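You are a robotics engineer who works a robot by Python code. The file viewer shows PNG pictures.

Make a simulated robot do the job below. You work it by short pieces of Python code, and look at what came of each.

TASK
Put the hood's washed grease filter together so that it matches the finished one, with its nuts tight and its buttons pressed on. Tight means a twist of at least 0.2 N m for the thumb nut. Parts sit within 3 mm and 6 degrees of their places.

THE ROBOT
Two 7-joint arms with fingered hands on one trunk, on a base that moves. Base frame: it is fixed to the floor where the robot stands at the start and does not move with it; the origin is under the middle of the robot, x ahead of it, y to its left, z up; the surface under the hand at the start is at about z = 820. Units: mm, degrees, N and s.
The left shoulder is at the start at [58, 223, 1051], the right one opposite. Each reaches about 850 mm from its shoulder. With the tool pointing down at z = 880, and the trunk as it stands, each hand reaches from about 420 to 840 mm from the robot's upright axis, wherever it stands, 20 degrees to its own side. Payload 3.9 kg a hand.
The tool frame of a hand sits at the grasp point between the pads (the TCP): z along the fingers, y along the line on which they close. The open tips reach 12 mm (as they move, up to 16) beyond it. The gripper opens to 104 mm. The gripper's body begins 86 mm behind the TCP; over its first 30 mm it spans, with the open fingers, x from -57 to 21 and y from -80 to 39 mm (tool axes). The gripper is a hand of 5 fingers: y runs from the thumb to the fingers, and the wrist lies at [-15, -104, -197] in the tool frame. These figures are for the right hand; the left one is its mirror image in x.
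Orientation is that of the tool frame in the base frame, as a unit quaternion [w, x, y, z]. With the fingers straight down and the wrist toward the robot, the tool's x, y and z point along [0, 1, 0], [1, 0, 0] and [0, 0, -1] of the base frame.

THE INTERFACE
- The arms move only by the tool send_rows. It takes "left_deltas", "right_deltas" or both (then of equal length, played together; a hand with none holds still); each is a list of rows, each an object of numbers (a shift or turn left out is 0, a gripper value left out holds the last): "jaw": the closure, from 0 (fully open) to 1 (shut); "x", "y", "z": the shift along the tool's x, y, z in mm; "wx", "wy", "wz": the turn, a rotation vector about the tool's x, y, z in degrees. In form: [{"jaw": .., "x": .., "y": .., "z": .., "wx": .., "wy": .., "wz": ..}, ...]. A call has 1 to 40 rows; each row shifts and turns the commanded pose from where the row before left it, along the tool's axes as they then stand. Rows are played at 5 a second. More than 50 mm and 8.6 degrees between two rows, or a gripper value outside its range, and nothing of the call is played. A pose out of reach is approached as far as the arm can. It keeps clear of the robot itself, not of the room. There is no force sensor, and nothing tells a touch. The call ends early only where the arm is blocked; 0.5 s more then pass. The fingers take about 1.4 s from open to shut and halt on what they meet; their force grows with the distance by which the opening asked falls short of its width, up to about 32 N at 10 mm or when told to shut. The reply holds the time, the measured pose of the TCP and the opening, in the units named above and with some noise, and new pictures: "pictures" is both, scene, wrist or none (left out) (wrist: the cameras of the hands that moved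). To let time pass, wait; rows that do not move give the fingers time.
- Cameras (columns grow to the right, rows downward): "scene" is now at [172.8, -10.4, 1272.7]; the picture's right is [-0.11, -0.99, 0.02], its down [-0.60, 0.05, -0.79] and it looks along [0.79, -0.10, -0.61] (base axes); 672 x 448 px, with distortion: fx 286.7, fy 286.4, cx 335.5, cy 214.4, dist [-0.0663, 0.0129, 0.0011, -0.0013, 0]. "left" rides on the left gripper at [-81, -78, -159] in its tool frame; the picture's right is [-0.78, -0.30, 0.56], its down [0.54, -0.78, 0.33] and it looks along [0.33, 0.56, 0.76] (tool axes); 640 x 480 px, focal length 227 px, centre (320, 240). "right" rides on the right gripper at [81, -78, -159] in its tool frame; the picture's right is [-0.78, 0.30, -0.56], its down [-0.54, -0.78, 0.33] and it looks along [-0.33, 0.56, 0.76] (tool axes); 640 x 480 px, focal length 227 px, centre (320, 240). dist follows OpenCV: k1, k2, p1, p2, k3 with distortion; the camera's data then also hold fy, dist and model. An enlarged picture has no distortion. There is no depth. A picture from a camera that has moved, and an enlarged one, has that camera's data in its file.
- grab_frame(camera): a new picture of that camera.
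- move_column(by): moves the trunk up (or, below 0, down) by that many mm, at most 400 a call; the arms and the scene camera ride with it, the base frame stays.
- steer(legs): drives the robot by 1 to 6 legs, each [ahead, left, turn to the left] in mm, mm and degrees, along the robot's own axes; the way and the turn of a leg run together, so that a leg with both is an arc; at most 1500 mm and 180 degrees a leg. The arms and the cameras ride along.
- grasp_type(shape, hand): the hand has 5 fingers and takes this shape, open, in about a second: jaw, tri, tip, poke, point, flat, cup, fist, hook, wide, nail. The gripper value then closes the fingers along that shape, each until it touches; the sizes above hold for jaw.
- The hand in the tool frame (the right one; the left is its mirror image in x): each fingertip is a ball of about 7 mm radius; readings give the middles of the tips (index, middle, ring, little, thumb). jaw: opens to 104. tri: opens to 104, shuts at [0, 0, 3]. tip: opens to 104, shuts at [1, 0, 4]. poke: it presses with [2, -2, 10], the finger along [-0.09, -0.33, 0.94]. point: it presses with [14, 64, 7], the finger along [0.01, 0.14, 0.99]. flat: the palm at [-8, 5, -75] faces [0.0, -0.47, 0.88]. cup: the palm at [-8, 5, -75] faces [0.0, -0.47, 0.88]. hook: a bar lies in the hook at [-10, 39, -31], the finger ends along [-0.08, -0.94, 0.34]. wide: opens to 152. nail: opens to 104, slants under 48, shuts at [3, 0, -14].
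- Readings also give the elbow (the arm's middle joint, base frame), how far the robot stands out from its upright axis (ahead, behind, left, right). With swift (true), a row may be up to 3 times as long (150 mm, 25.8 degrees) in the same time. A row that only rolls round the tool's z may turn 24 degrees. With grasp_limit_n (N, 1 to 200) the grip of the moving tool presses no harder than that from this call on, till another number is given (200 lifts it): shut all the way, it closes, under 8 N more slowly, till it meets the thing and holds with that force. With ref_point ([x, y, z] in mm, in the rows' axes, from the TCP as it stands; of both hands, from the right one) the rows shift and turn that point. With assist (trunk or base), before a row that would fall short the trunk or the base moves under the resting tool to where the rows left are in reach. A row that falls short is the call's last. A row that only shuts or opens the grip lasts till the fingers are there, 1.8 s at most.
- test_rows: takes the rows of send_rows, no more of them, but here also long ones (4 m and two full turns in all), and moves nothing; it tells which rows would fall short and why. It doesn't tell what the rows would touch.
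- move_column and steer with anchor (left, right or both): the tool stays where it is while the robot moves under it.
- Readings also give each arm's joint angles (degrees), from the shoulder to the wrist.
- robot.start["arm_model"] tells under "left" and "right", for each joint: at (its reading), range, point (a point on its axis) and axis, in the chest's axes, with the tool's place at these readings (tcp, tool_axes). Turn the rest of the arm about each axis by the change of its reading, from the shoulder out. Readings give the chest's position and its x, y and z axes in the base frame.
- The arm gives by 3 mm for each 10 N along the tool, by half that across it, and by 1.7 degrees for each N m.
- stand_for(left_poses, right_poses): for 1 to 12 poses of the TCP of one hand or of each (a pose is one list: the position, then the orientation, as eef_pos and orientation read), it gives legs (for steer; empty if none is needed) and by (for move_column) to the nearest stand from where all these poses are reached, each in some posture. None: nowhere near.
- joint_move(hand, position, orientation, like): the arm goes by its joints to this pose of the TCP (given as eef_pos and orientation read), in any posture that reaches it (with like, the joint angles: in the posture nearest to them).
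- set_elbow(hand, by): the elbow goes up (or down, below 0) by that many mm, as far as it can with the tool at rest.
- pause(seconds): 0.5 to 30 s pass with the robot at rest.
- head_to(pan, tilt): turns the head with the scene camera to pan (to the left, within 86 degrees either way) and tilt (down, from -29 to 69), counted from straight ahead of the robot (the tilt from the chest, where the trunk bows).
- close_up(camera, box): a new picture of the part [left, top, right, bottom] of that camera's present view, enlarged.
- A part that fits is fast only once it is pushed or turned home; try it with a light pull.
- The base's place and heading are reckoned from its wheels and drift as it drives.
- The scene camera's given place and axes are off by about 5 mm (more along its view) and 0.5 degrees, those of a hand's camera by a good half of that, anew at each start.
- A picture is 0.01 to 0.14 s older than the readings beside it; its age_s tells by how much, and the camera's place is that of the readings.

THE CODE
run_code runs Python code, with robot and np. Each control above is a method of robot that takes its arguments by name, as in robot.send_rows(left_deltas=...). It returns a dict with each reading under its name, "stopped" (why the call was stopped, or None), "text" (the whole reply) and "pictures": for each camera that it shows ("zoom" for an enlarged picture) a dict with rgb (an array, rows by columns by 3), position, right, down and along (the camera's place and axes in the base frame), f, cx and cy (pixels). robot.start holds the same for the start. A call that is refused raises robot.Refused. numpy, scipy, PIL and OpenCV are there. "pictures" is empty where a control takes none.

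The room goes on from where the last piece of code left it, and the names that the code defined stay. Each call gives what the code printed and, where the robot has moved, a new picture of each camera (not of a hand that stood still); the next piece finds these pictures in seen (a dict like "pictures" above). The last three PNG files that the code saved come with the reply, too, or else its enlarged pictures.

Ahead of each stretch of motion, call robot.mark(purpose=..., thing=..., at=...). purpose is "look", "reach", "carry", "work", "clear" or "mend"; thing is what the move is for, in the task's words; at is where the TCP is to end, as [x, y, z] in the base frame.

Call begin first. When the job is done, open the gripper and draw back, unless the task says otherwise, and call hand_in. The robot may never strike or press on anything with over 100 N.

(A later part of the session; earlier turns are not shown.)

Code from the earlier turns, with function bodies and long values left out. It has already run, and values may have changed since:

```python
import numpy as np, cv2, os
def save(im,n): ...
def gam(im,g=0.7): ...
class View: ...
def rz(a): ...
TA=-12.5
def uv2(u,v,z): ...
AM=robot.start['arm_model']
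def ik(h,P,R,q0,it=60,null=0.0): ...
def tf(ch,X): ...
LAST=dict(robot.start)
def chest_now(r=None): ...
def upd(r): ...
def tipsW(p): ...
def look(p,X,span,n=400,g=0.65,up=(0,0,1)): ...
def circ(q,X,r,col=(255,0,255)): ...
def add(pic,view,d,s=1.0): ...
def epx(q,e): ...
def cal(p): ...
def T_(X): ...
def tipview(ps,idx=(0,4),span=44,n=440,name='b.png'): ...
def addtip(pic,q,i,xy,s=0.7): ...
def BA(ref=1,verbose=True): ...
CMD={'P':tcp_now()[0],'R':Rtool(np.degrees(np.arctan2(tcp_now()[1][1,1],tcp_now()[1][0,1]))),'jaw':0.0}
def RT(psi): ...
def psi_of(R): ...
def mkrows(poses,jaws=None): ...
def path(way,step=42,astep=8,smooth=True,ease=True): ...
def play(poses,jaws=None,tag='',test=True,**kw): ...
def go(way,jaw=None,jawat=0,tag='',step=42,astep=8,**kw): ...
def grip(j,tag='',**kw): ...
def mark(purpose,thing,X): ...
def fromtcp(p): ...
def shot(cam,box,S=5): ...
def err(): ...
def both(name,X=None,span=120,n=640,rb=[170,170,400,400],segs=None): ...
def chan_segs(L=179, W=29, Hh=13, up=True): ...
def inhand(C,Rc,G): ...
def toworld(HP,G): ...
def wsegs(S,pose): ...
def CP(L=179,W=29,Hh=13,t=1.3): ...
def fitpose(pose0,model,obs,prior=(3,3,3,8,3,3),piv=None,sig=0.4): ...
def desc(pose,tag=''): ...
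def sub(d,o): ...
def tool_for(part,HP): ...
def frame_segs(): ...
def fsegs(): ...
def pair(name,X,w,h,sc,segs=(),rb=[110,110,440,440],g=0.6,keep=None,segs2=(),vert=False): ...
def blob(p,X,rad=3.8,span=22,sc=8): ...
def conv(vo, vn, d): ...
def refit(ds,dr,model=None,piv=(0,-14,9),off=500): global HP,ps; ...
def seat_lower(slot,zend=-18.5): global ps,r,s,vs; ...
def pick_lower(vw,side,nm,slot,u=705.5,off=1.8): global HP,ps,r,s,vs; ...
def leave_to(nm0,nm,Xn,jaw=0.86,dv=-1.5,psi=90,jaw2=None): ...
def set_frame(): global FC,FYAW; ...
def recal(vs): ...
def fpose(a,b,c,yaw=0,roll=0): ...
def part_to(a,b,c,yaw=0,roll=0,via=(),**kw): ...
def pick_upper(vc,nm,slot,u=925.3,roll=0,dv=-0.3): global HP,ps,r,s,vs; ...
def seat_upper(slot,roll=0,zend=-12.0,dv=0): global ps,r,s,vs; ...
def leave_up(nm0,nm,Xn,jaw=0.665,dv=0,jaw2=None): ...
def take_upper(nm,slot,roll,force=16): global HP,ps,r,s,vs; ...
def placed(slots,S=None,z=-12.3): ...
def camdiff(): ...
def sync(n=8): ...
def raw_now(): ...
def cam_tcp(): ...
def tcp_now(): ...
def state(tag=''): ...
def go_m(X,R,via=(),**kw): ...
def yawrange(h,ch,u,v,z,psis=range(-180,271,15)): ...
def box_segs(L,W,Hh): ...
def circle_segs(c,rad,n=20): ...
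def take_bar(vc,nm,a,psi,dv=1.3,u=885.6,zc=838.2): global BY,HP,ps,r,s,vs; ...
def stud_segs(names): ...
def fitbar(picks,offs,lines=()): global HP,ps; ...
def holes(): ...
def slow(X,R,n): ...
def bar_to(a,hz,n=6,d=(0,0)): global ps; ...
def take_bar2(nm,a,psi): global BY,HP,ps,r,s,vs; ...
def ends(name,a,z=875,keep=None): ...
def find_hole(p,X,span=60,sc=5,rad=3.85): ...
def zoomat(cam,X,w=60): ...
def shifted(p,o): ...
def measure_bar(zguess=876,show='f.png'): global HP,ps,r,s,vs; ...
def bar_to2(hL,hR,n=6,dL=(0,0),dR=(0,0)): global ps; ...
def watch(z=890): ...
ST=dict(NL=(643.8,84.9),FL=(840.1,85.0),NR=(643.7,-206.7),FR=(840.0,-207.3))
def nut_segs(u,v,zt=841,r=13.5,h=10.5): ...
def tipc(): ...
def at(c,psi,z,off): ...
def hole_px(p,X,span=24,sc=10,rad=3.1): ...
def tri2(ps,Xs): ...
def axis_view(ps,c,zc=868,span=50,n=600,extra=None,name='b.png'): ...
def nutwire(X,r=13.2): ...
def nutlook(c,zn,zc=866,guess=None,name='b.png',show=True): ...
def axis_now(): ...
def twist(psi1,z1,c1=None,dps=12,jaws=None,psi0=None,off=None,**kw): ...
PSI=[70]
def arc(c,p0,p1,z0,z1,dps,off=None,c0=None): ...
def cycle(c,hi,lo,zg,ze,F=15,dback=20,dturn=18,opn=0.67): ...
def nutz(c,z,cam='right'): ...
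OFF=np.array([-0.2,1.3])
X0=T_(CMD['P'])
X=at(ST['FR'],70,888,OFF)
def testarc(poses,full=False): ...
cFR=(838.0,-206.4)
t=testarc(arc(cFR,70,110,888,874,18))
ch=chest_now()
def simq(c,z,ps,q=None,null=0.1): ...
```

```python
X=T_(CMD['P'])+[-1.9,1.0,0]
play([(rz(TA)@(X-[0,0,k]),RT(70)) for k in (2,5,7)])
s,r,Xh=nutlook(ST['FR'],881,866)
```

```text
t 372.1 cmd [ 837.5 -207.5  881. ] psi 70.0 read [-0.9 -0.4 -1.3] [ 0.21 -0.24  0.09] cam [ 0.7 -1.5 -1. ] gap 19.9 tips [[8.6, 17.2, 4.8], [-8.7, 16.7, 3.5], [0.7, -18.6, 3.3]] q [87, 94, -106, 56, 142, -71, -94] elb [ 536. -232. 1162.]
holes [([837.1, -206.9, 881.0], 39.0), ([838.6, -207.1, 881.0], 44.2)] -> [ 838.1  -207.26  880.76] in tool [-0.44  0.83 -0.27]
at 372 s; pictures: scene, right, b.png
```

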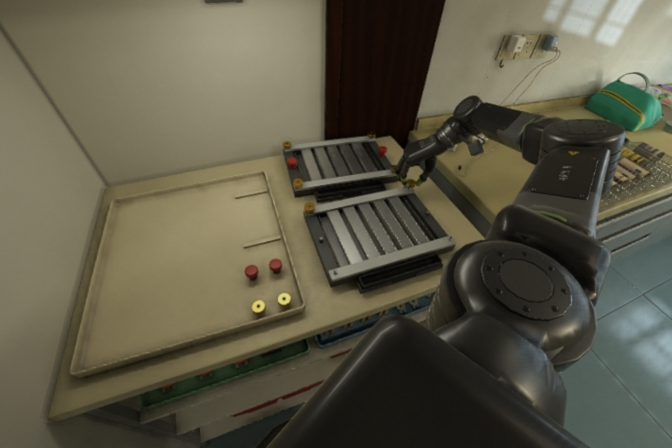

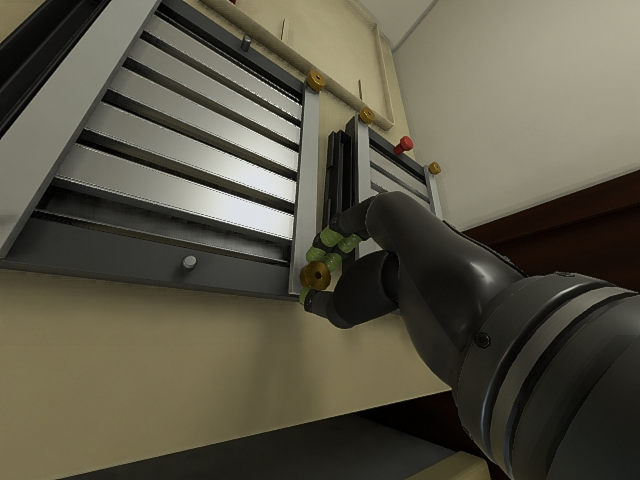

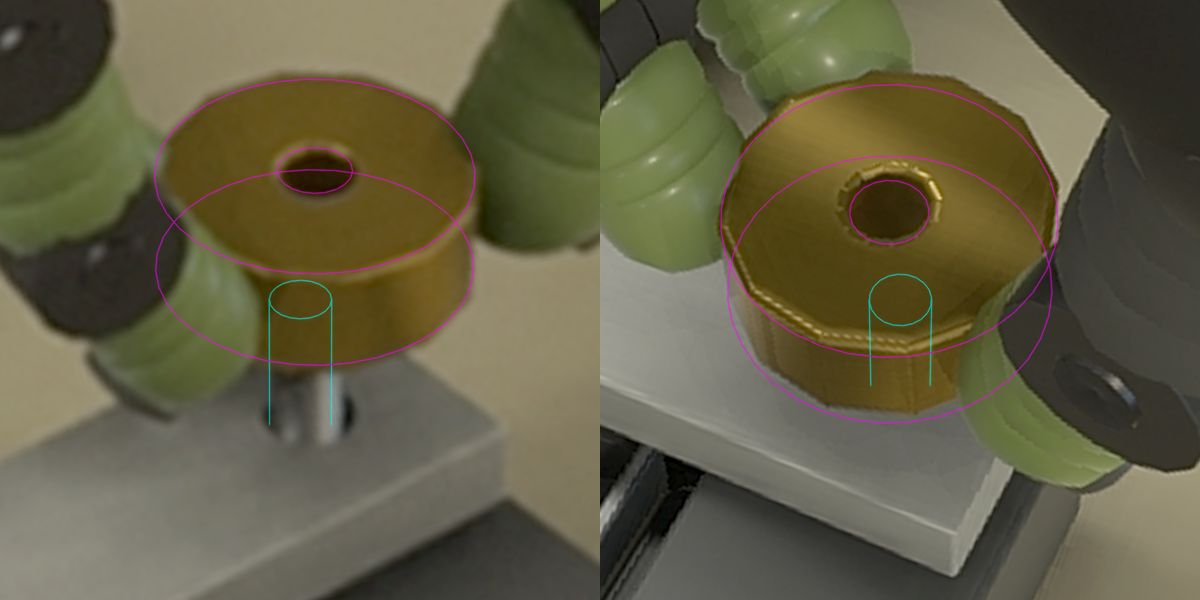

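```python
a0=axis_now(); print(a0)
c1=a0[:2]+[1.3,-0.3]
ps=[(rz(TA)@np.array(at(c1,70,880.7,OFF)),RT(70))]+arc(c1,70,50,880.7,877.5,7)
play(ps); PSI[0]=50
s,r,Xh=nutlook(ST['FR'],878,866)
```

```text
[ 838.1 -206.3  881. ]
 t 373.4 cmd [ 838.4 -207.5  877.5] psi 50.0 read [-0.4 -1.  -1.9] [ 0.11 -0.03 -0.22] cam [ 0.3 -1.6 -1.4] gap 19.8 tips [[8.6, 17.2, 4.8], [-8.7, 16.7, 3.5], [-0.8, -16.8, 2.2]] q [84, 101, -104, 69, 137, -54, -73] elb [ 501. -247. 1172.]
holes [([837.4, -206.2, 878.0], 34.0), ([846.1, -215.1, 878.0], 29.0)] -> [ 850.66 -215.29  868.12] in tool [-13.68   2.86   7.9 ]
at 373 s; pictures: scene, right, b.png
```

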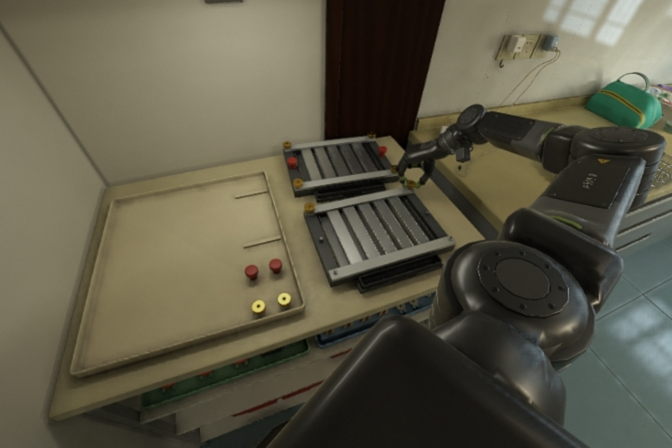

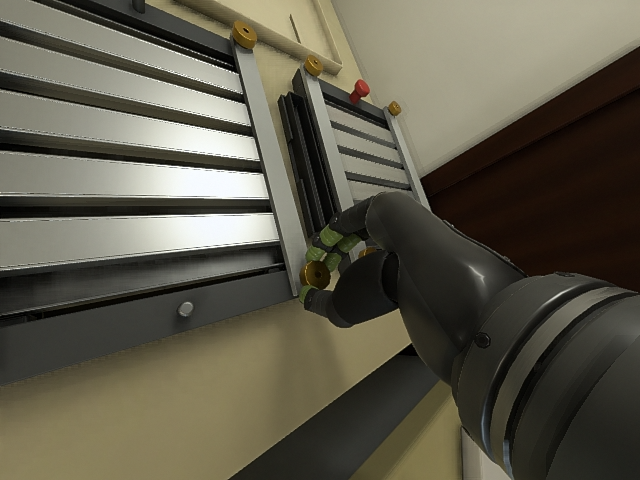

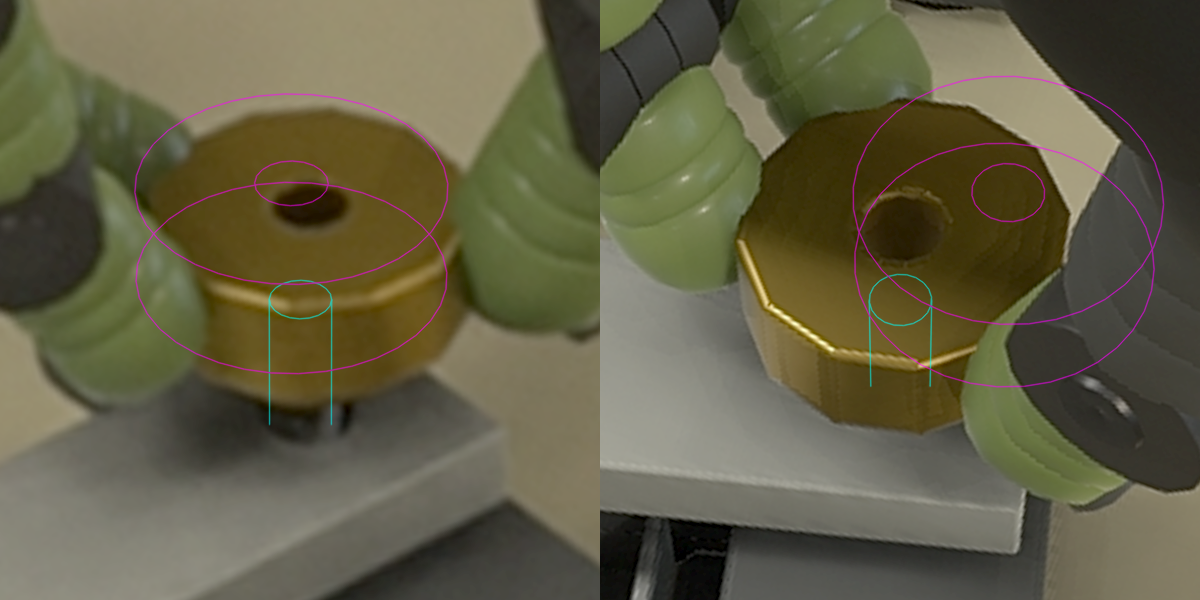

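```python
cFR=(839.5,-206.8)
a0=axis_now(); print(a0)
mark('work','thumb nut',at(cFR,-150,873,OFF))
ps=arc(cFR,50,30,877.5,873.4,7,c0=a0[:2])+arc(cFR,30,-150,873.4,872.6,14)
play(ps); PSI[0]=-150
TURN={'FL':1450,'FR':180}
s,r,Xh=nutlook(ST['FR'],873.2,866)
```

```text
[ 839.4 -206.6  877.5]
 t 377.2 cmd [ 840.7 -206.3  872.6] psi -150.0 read [-2.4 -0.9 -0.6] [ 0.1  -0.05 -0.09] cam [-1.2 -2.3 -1. ] gap 21.0 tips [[9.2, 15.9, 3.3], [-9.0, 16.3, 2.9], [1.1, -18.5, 3.3]] q [69, 72, -77, 52, 76, -113, 156] elb [ 626. -159. 1129.]
holes [([839.2, -207.6, 873.2], 19.5), ([839.3, -207.7, 873.2], 39.8)] -> [ 839.26 -207.67  873.13] in tool [-0.02 -0.18 -1.26]
at 377 s; pictures: scene, right, b.png
```

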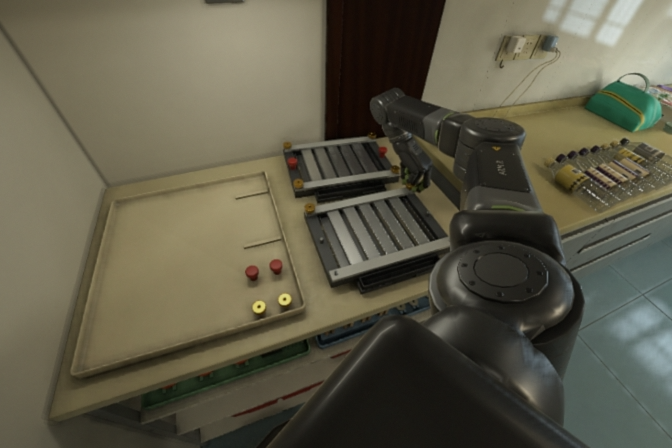

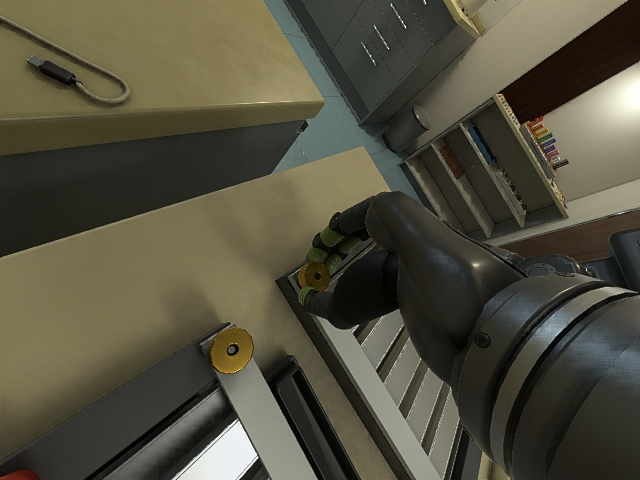

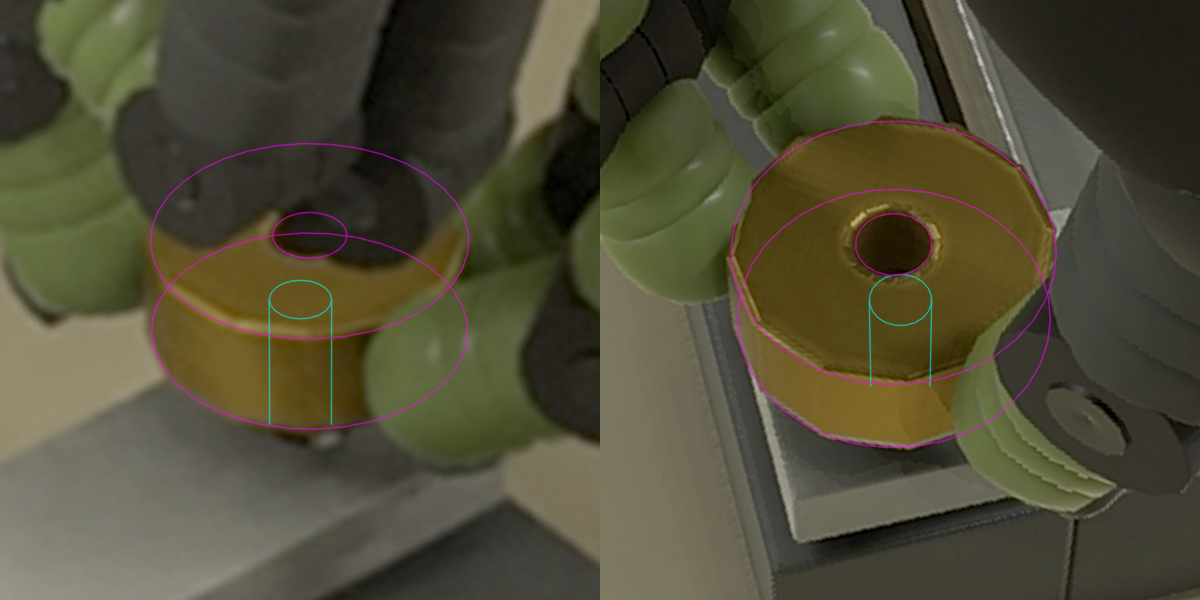

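```python
cFR=(839.6,-206.9)
H2=[(s,r)]
z=873.1
for i in range(4):
    mark('work','thumb nut',at(cFR,-150,z-1,OFF))
    cycle(cFR,100,-150,z-0.2,z-0.9,F=12,dback=19,dturn=16)
    z-=250/360; TURN['FR']+=250
    r,Y=nutz(cFR,z); s=zoomat('scene',uv2(*cFR,870),56); H2.append((s,r)); print(Y.round(2))
    if abs(Y[2]-z)>2.5: break
axis_view([h[0] for h in H2],ST['FR'],862,n=390,name='a.png')
axis_view([h[1] for h in H2],ST['FR'],862,n=390,name='b.png')
```

```text
t 386.7 cmd [ 840.8 -206.4  872.2] psi -150.0 read [-1.3 -1.1 -2.1] [-0.2  -0.16 -0.  ] cam [-0.5 -3.5 -0.9] gap 21.0 tips [[8.6, 14.9, 4.6], [-8.7, 17.5, 2.4], [0.5, -18.3, 3.3]] q [64, 72, -68, 53, 72, -114, 156] elb [ 622. -158. 1124.]
[ 839.44 -207.51  873.03]
 t 396.5 cmd [ 840.8 -206.4  871.5] psi -150.0 read [-1.6 -0.9 -1.2] [ 0.    0.   -0.41] cam [ 0.1 -3.6 -1.5] gap 22.0 tips [[8.4, 14.8, 2.5], [-9.0, 16.3, 3.8], [0.2, -17.8, 2.3]] q [61, 71, -63, 52, 69, -116, 155] elb [ 623. -156. 1114.]
[ 839.42 -207.57  871.04]
 t 406.2 cmd [ 840.8 -206.4  870.8] psi -150.0 read [-0.8 -2.5 -0.5] [ 0.03 -0.51 -0.19] cam [ 0.5 -3.9 -0.6] gap 21.6 tips [[8.4, 14.8, 2.5], [-7.9, 17.4, 3.4], [0.2, -17.8, 2.3]] q [62, 72, -64, 53, 70, -115, 156] elb [ 625. -158. 1118.]
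[ 839.44 -207.49  871.5 ]
 t 415.8 cmd [ 840.8 -206.4  870.1] psi -150.0 read [ 0.7 -2.2 -0.4] [-0.02 -0.62  0.07] cam [ 1.5 -4.8 -1.1] gap 20.3 tips [[7.9, 15.2, 2.5], [-8.7, 17.3, 4.4], [0.4, -17.3, 2.8]] q [60, 71, -62, 52, 69, -115, 155] elb [ 620. -159. 1116.]
[ 839.51 -207.22  869.91]
at 416 s; pictures: scene, a.png, b.png
```

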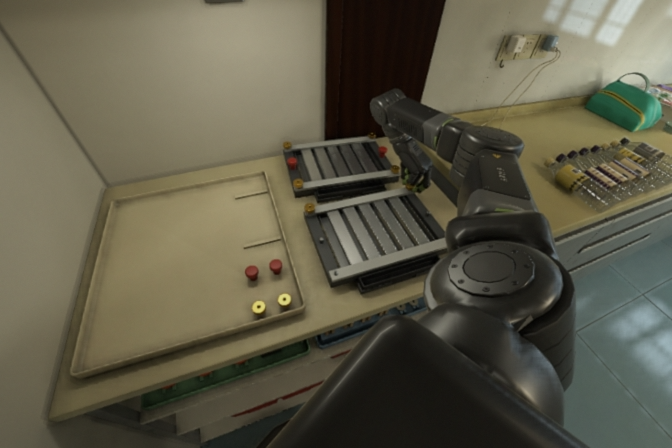

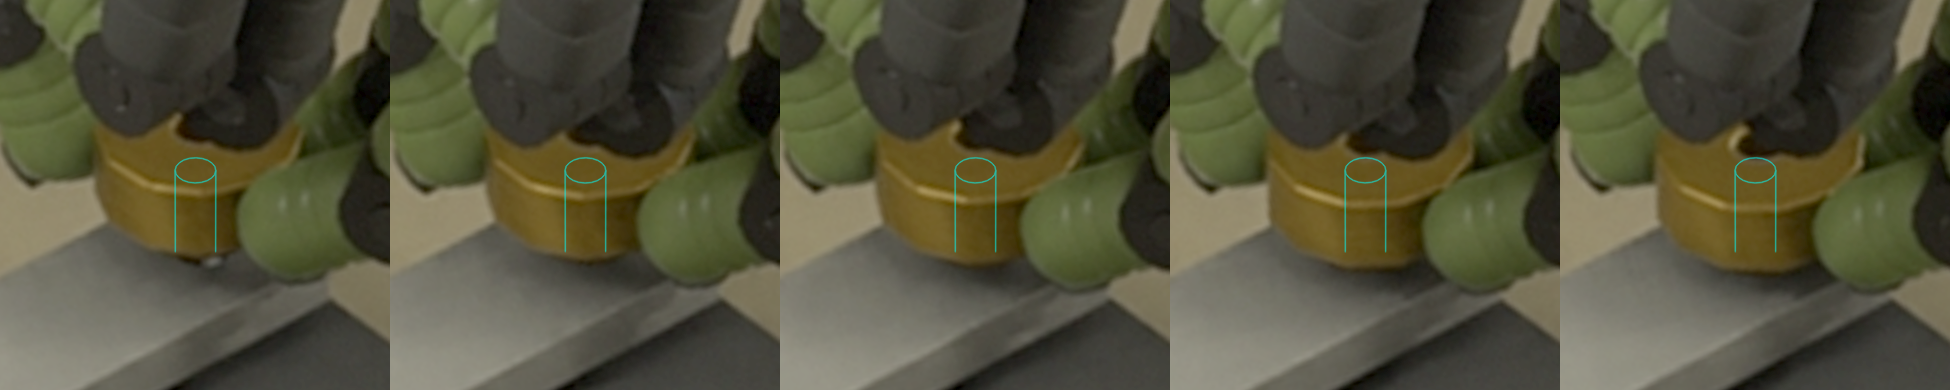

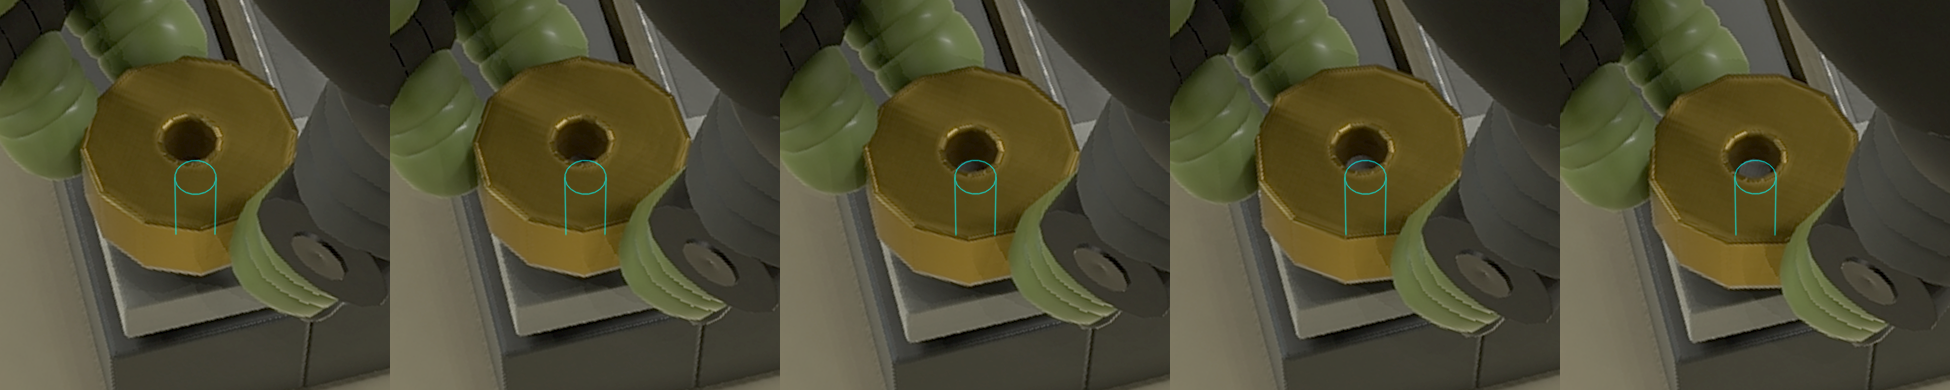

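```python
from scipy.ndimage import map_coordinates
def phase(p,c,z,show=None):
    """angle (table frame, mod 30) of the knob's corners, from a picture"""
    X0=uv2(c[0],c[1],z); sc=10
    v=View(cal(p),z,X0,44,44,sc,TA); im=v.im.astype(np.float32); g=np.log(im+12)
    G=cv2.GaussianBlur(g,(0,0),1.0); gx=cv2.Sobel(G,cv2.CV_32F,1,0); gy=cv2.Sobel(G,cv2.CV_32F,0,1)
    Jxx=(gx*gx).sum(2);Jyy=(gy*gy).sum(2);Jxy=(gx*gy).sum(2)
    best=(-1,); ts=np.linspace(0.12,0.88,7)
    def score(ph,R,dx,dy):
        a=np.radians(ph+30*np.arange(13)); V=np.stack([-np.sin(a),-np.cos(a)],1)*R*sc   # picture: right=-v, down=-u
        P=(V[:-1,None]*(1-ts)[None,:,None]+V[1:,None]*ts[None,:,None]); n=V[:-1]+V[1:]; n/=np.linalg.norm(n,axis=1)[:,None]
        x=P[...,0]+220+dx; y=P[...,1]+220+dy
        f=lambda J: map_coordinates(J,[y,x],order=1)
        e=np.sqrt(np.maximum(f(Jxx)*n[:,0:1]**2+2*f(Jxy)*n[:,0:1]*n[:,1:2]+f(Jyy)*n[:,1:2]**2,0))
        return np.sqrt(e).mean()
    from scipy.optimize import minimize
    h,_=hole_px(p,X0,span=14); hx,hy=v.pix(np.array([h]))[0]-220
    c0=[]
    for ph in range(0,30,3):
        for dx in (-8,-4,0,4,8):
            for dy in (-8,-4,0,4,8):
                c0.append((score(ph,13.0,hx+dx,hy+dy),ph,hx+dx,hy+dy))
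    c0.sort(reverse=True); out=[]
    for _,ph,dx,dy in c0[:6]:
        o=minimize(lambda x:-score(x[0],13.0+x[3]/10,x[1],x[2]),[ph,dx,dy,0],method='Nelder-Mead',options=dict(initial_simplex=np.array([ph,dx,dy,0])+np.vstack([np.zeros(4),np.eye(4)*2]),xatol=0.1,fatol=1e-4))
        out.append((o.fun,o.x))
    f,x=min(out,key=lambda t:t[0]); ph=x[0]%30
    vis=gam(v.im,0.6).copy(); a=np.radians(ph+30*np.arange(12))
    for q in np.stack([-np.sin(a),-np.cos(a)],1)*(13.0+x[3]/10)*sc+[220+x[1],220+x[2]]: cv2.circle(vis,tuple(int(round(k)) for k in q),2,(0,255,255),-1)
    return ph,vis,-f,13+x[3]/10
vs_=[phase(h[1],cFR,zz) for h,zz in zip(H2[1:],(872.4,871.7,871,870.3))]
print([(round(a[0],1),round(a[2],2),round(a[3],2)) for a in vs_]); save(np.hstack([a[1] for a in vs_]),'a.png')
mark('work','thumb nut',at(cFR,-150,869.5,OFF))
cycle(cFR,100,-150,870.2,869.6,F=12,dback=19,dturn=16); TURN['FR']+=250
s,r,Xh=nutlook(ST['FR'],869.6,862); H2.append((s,r))
a=phase(r,cFR,869.6); print(a[0],a[2:]); save(a[1],'c.png')
```

```text
[(np.float64(17.2), np.float64(1.46), np.float64(13.47)), (np.float64(13.5), np.float64(1.3), np.float64(13.07)), (np.float64(6.1), np.float64(1.28), np.float64(13.45)), (np.float64(29.5), np.float64(1.17), np.float64(12.76))]
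 t 425.4 cmd [ 840.8 -206.4  869.6] psi -150.0 read [ 0.3 -2.3  0.2] [-0.22 -0.78 -0.09] cam [ 0.1 -4.6 -0.1] gap 23.3 tips [[7.9, 15.2, 2.5], [-8.6, 16.9, 2.8], [0.4, -17.3, 2.8]] q [60, 72, -62, 53, 69, -115, 156] elb [ 625. -159. 1115.]
holes [([839.4, -208.0, 869.6], 21.3), ([839.1, -207.0, 869.6], 31.9)] -> [ 839.14 -207.35  869.98] in tool [-2.78  0.52 -0.37]
29.03491015038745 (np.float64(1.125240402011792), np.float64(13.232516401868581))
at 425 s; pictures: scene, a.png, b.png, c.png
```

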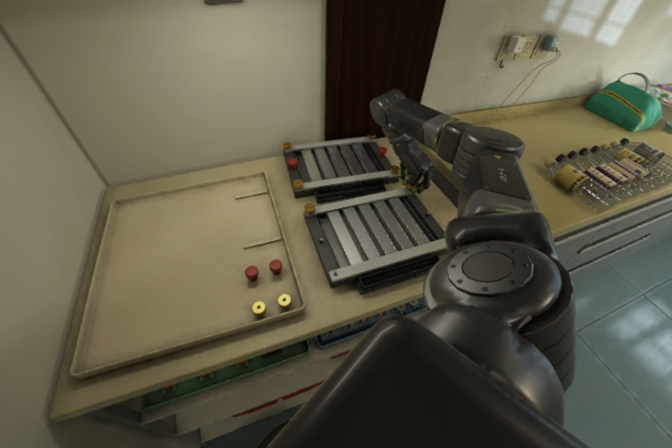

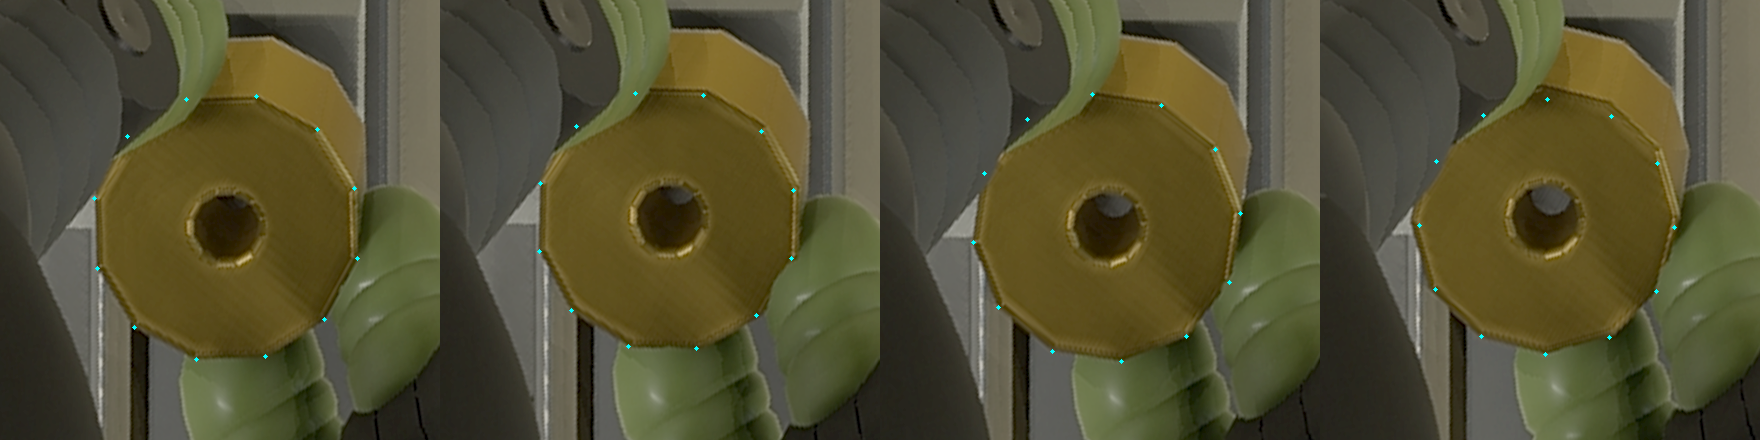

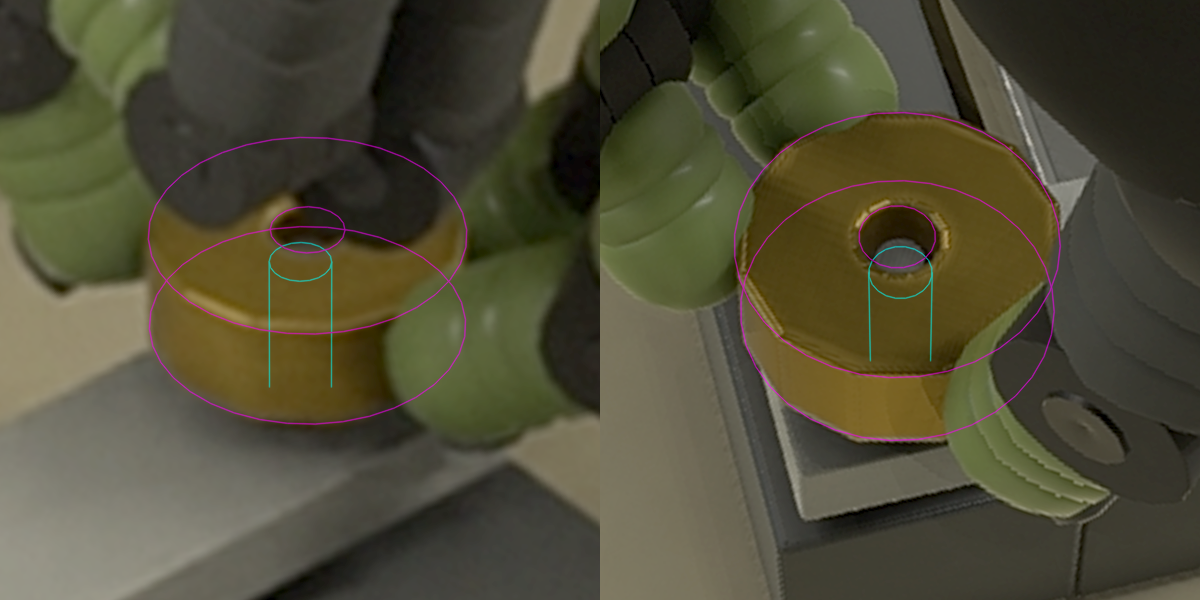

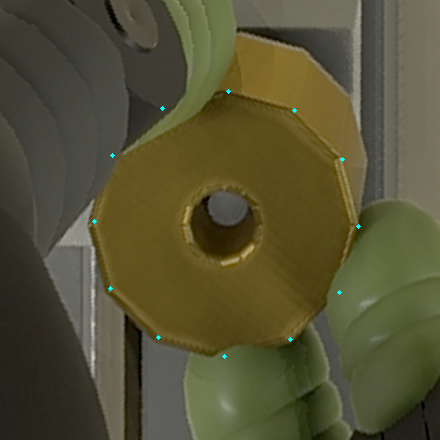

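```python
CMD['P'],CMD['R']=sync()
def regrip(c,hi,z,F,dback=19,opn=0.67):
    a0=axis_now(); back=arc(c,PSI[0],hi,a0[2],z,dback,c0=a0[:2])
    r=play([(CMD['P'],CMD['R'])]+back+[back[-1]],[opn]+[None]*len(back)+[0.9],grasp_limit_n=F); PSI[0]=hi; return r
def turn(c,p1,z=None,dps=12):
    a0=axis_now(); r=play(arc(c,PSI[0],p1,a0[2],a0[2] if z is None else z,dps,c0=a0[:2])); PSI[0]=p1; return r
def snap(c,z):
    r=shot('right',[236,210,397,331],4); a=phase(r,c,z); print('phase',round(a[0],1),'in hand',round((a[0]-PSI[0])%30,1),'score',round(a[2],2)); return r,a
mark('work','thumb nut',at(cFR,10,869,OFF))
regrip(cFR,80,869.3,18)
r0,a0=snap(cFR,869.6)
turn(cFR,10,869.1)
r1,a1=snap(cFR,869.5)
save(np.vstack([np.hstack([gam(r0['rgb'],0.6),gam(r1['rgb'],0.6)])]),'a.png'); save(np.hstack([a0[1],a1[1]]),'b.png')
```

```text
sync: true cmd - mine [-2.85 -0.92 -0.03] [-0.01  0.01 -0.03] rms 0.39
 t 431.0 cmd [ 839.2 -208.1  869.3] psi 80.0 read [-0.8 -0.2 -0.2] [0.11 0.   0.01] cam [ 1.2  0.2 -0.2] gap 20.1 tips [[8.7, 16.8, 4.2], [-8.6, 16.9, 2.8], [0.8, -16.9, 3.1]] q [79, 88, -102, 47, 145, -78, -106] elb [ 565. -216. 1158.]
phase 0.2 in hand 10.2 score 1.43
 t 432.7 cmd [ 838.3 -206.9  869.1] psi 10.0 read [-0.6  1.1 -2.1] [-0.1   0.06  0.39] cam [ 1.4 -0.7 -0.6] gap 19.9 tips [[8.1, 15.8, 4.2], [-8.6, 16.9, 2.8], [-1.3, -17.3, 2.1]] q [50, 108, -83, 90, 109, -21, -7] elb [ 480. -249. 1229.]
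phase 27.0 in hand 17.0 score 1.41
at 433 s; pictures: scene, right, a.png, b.png
```

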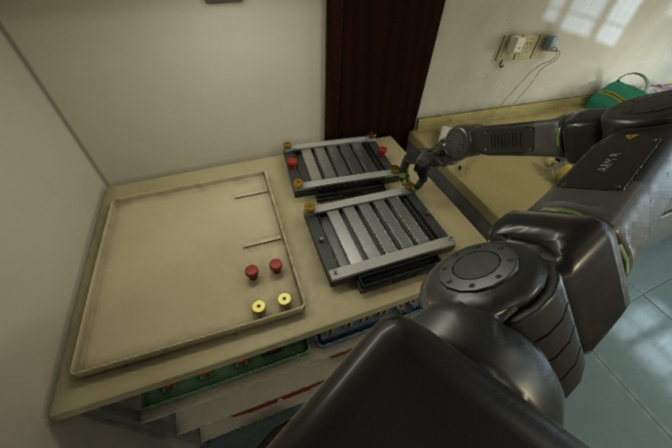

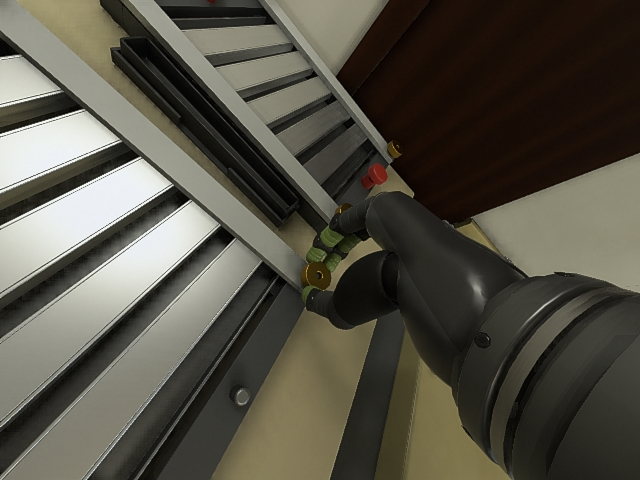

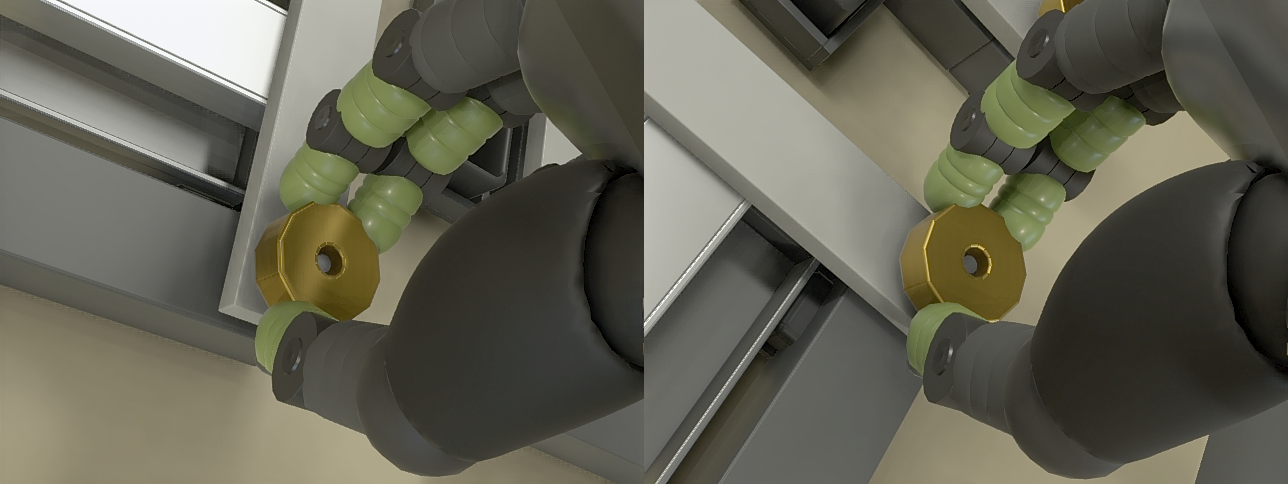

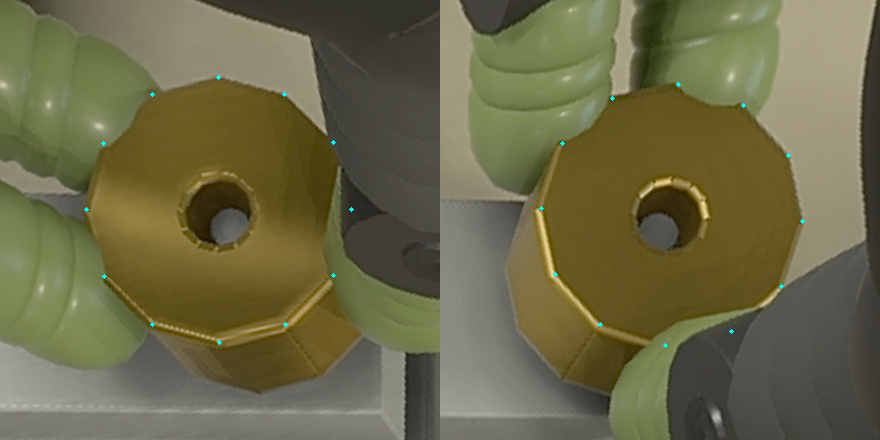

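```python
CMD['P'],CMD['R']=sync()
turn(cFR,-35,869.2)
r2,a2=snap(cFR,869.4)
s=zoomat('scene',uv2(*cFR,870),56)
save(np.hstack([gam(r1['rgb'],0.6),gam(r2['rgb'],0.6)]),'a.png'); save(np.hstack([a1[1],a2[1]]),'b.png')
axis_view([H2[0][0],H2[-1][0],s],ST['FR'],858,span=60,name='c.png')
```

```text
sync: true cmd - mine [0.01 0.07 0.92] [ 0.01 -0.01 -0.01] rms 0.31
 t 434.0 cmd [ 838.6 -206.   869.2] psi -35.0 read [-0.5 -1.4  0.3] [ 0.19 -0.29  0.32] cam [ 1.8  0.5 -0.5] gap 19.9 tips [[8.7, 16.4, 2.5], [-8.6, 16.9, 2.8], [-1.4, -16.0, 1.5]] q [47, 105, -76, 101, 51, -47, 87] elb [ 497. -244. 1220.]
phase 15.8 in hand 20.8 score 1.32
at 434 s; pictures: scene, right, a.png, b.png, c.png
```

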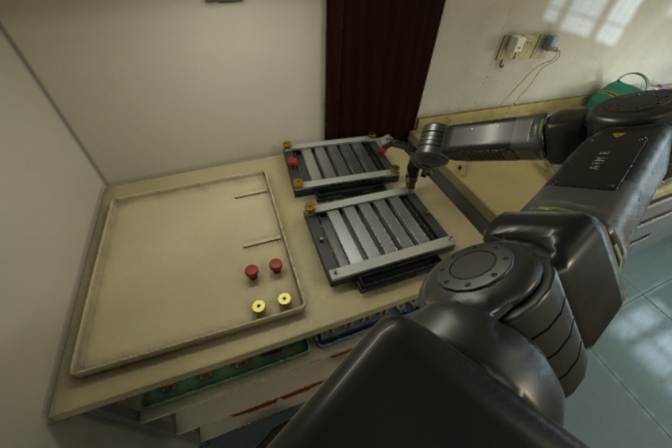

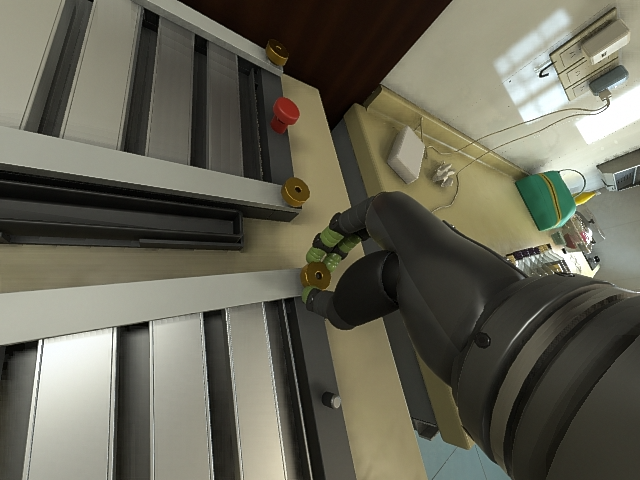

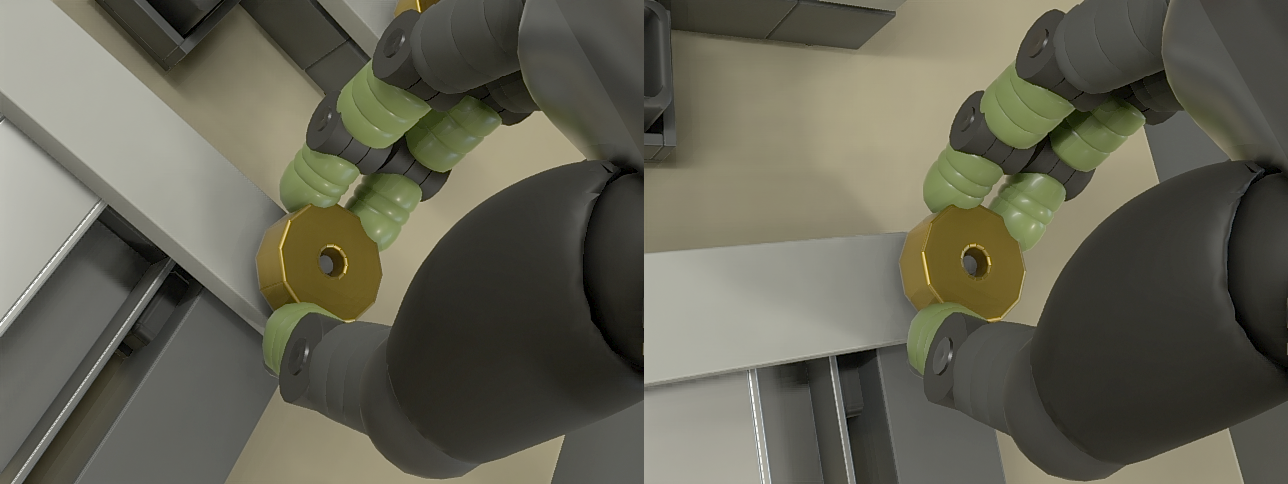

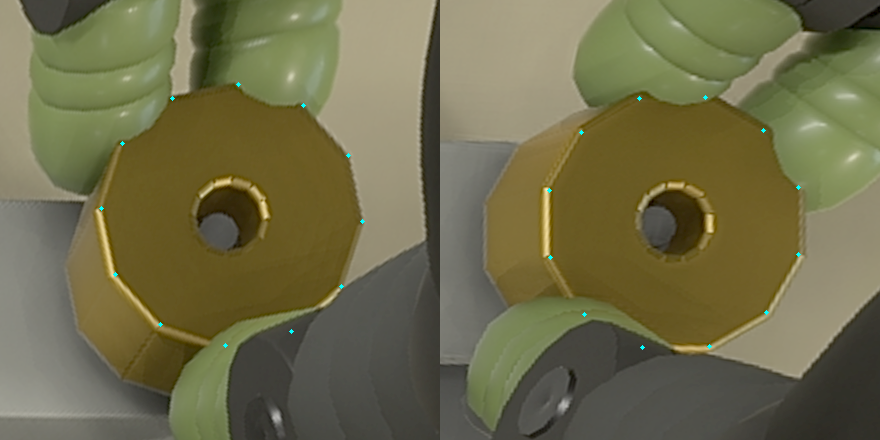

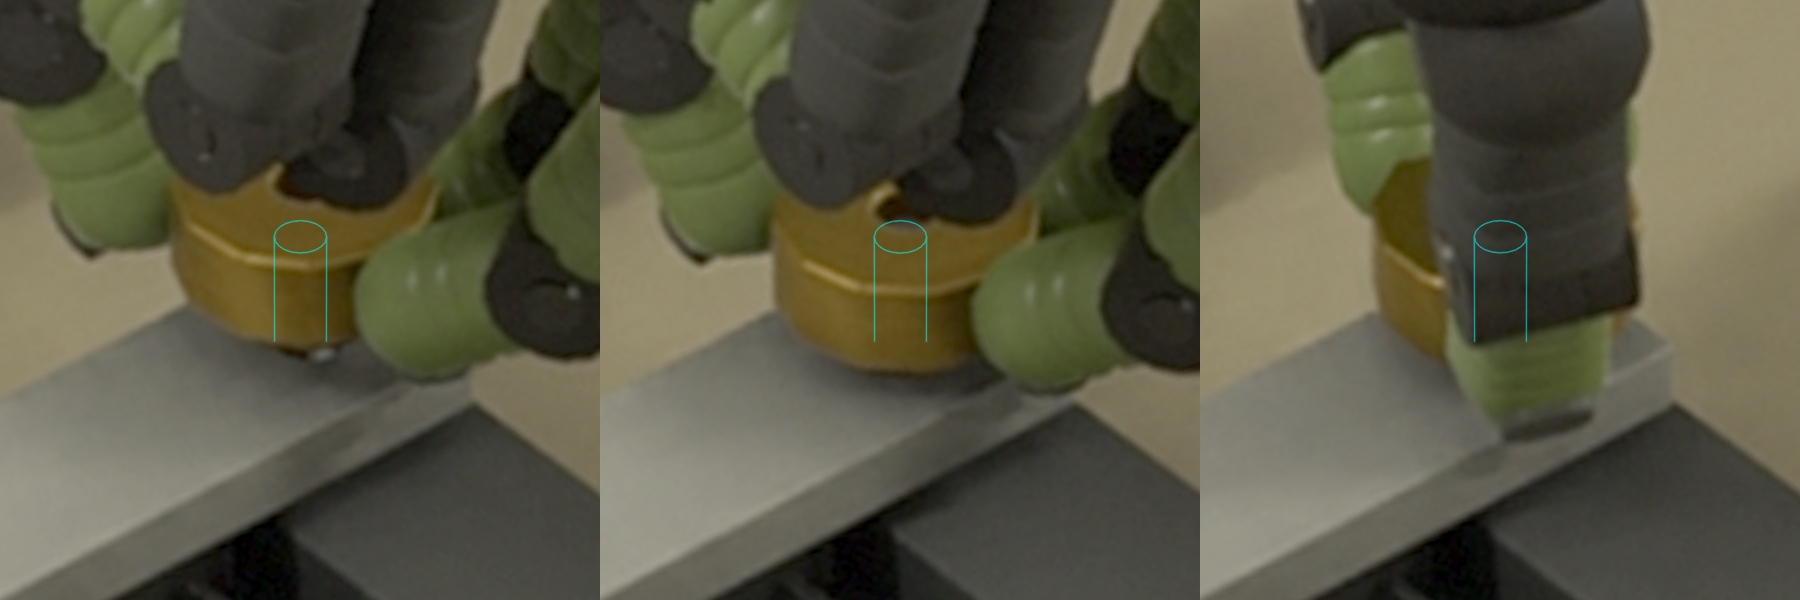

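```python
A=[a2]
for p in (-80,-125):
    turn(cFR,p,869.1)
    r_,a=snap(cFR,869.3); A.append(a)
    d=(A[-2][0]-a[0])%30; print('turned mod 30',round(d,1))
    if d<6 or d>24: break
save(np.hstack([a[1] for a in A]),'b.png')
s=zoomat('scene',uv2(*cFR,870),56)
axis_view([H2[0][0],s],ST['FR'],858,span=60,name='c.png')
```

```text
t 435.1 cmd [ 839.6 -205.6  869.1] psi -80.0 read [ 0.4  0.  -0.3] [0.11 0.02 0.44] cam [ 1.9 -1.1 -1.7] gap 19.8 tips [[8.7, 16.4, 2.5], [-8.6, 16.9, 2.8], [-2.5, -16.1, 1.8]] q [50, 92, -68, 93, 56, -85, 117] elb [ 552. -224. 1172.]
phase 3.5 in hand 23.5 score 1.46
turned mod 30 12.3
 t 436.3 cmd [ 840.5 -205.9  869.1] psi -125.0 read [ 0.3 -0.8  0.2] [0.25 0.07 0.21] cam [ 0.8 -2.1 -1.1] gap 19.8 tips [[8.3, 16.0, 4.2], [-8.6, 16.9, 2.8], [-2.5, -16.1, 1.8]] q [54, 78, -61, 69, 63, -109, 141] elb [ 599. -185. 1124.]
phase 26.2 in hand 1.2 score 1.17
turned mod 30 7.4
at 436 s; pictures: scene, right, b.png, c.png
```

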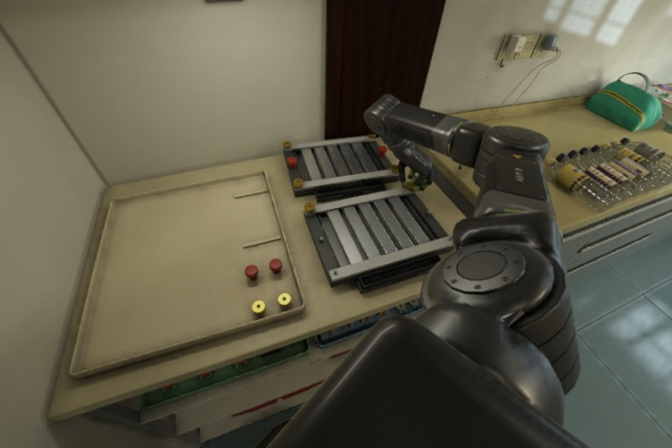

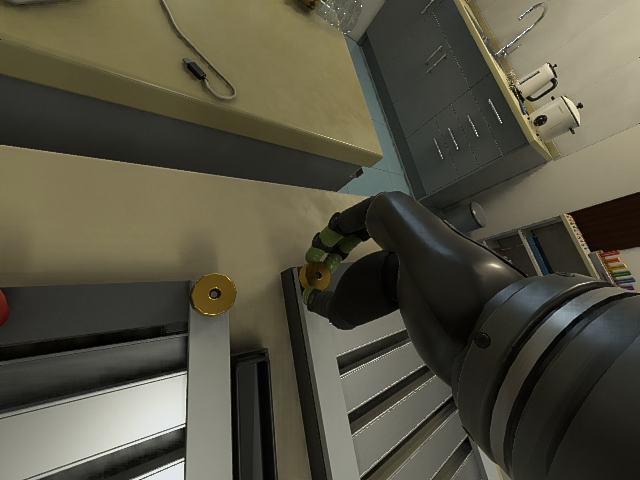

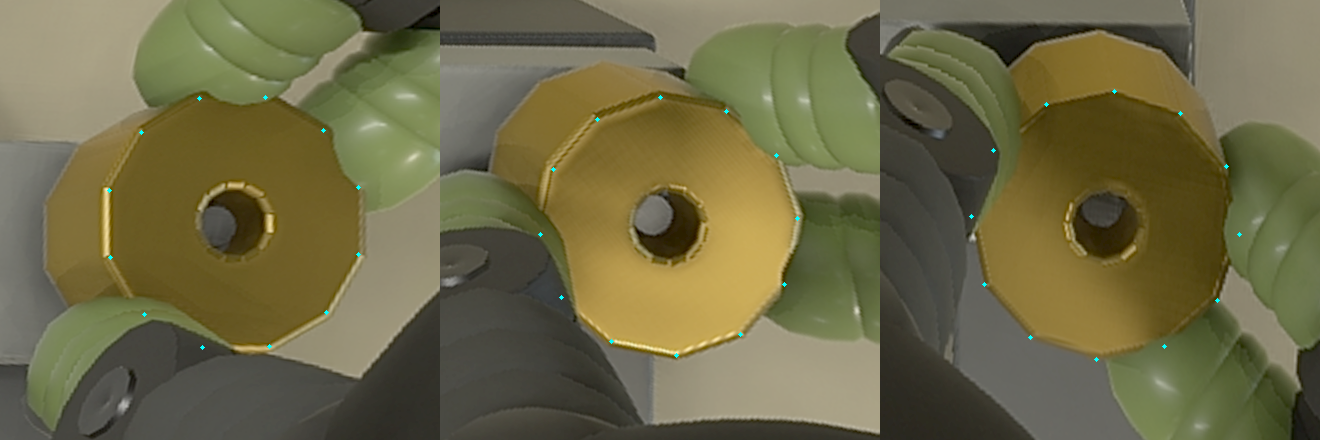

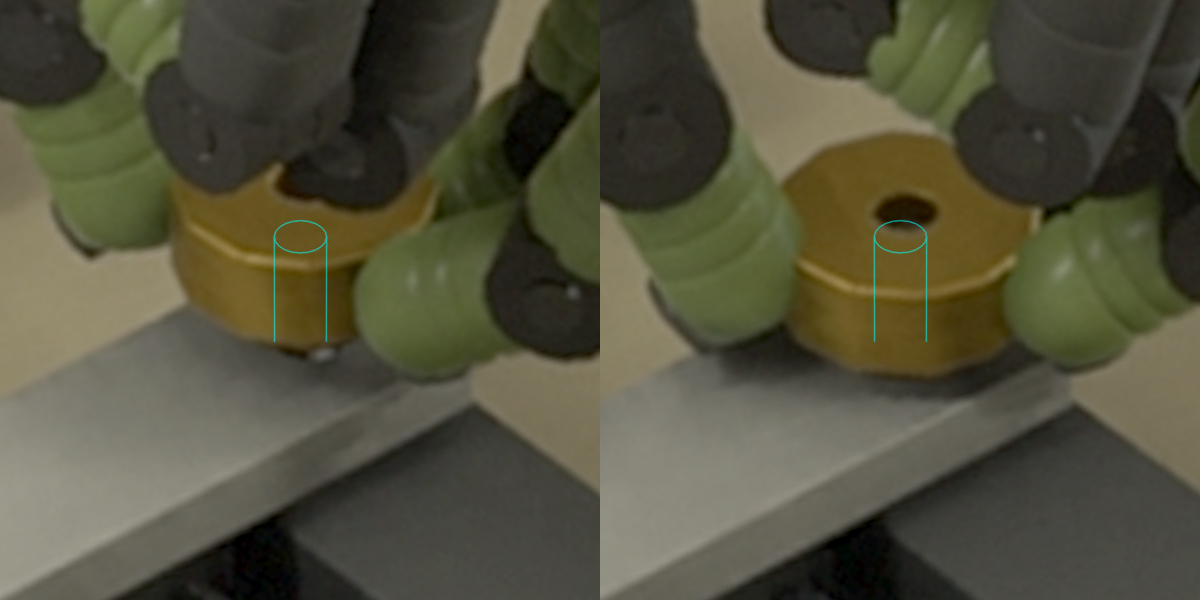

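```python
def holeview(p,c,z,sc=30):
    X,_=hole_px(p,uv2(c[0],c[1],z),span=14); o=np.asarray(cal(p)['position']); d=X-o; ang=np.degrees(np.arctan2(d[1],d[0]))
    v=View(cal(p),z,X,11,11,sc,ang); im=gam(v.im,0.6).copy()
    for k in range(0,11*sc,sc): cv2.line(im,(0,k),(8,k),(0,255,255),1)
    return im
ims=[holeview(p,cFR,869.5) for p in (H2[3][1],H2[4][1],H2[5][1],r0,r1,r2,r_)]
save(np.vstack([np.hstack(ims[:4]),np.hstack(ims[3:])]),'a.png')
ims=[look(cal(p),uv2(*cFR,860),44,480,g=0.55)['rgb'] for p in (H2[3][0],H2[4][0],H2[5][0],s)]
for im in ims:
    for k in range(0,480,40): cv2.line(im,(0,k),(480,k),(0,255,255),1)
save(np.hstack(ims),'b.png')
```

```text
at 436 s; pictures: a.png, b.png
```

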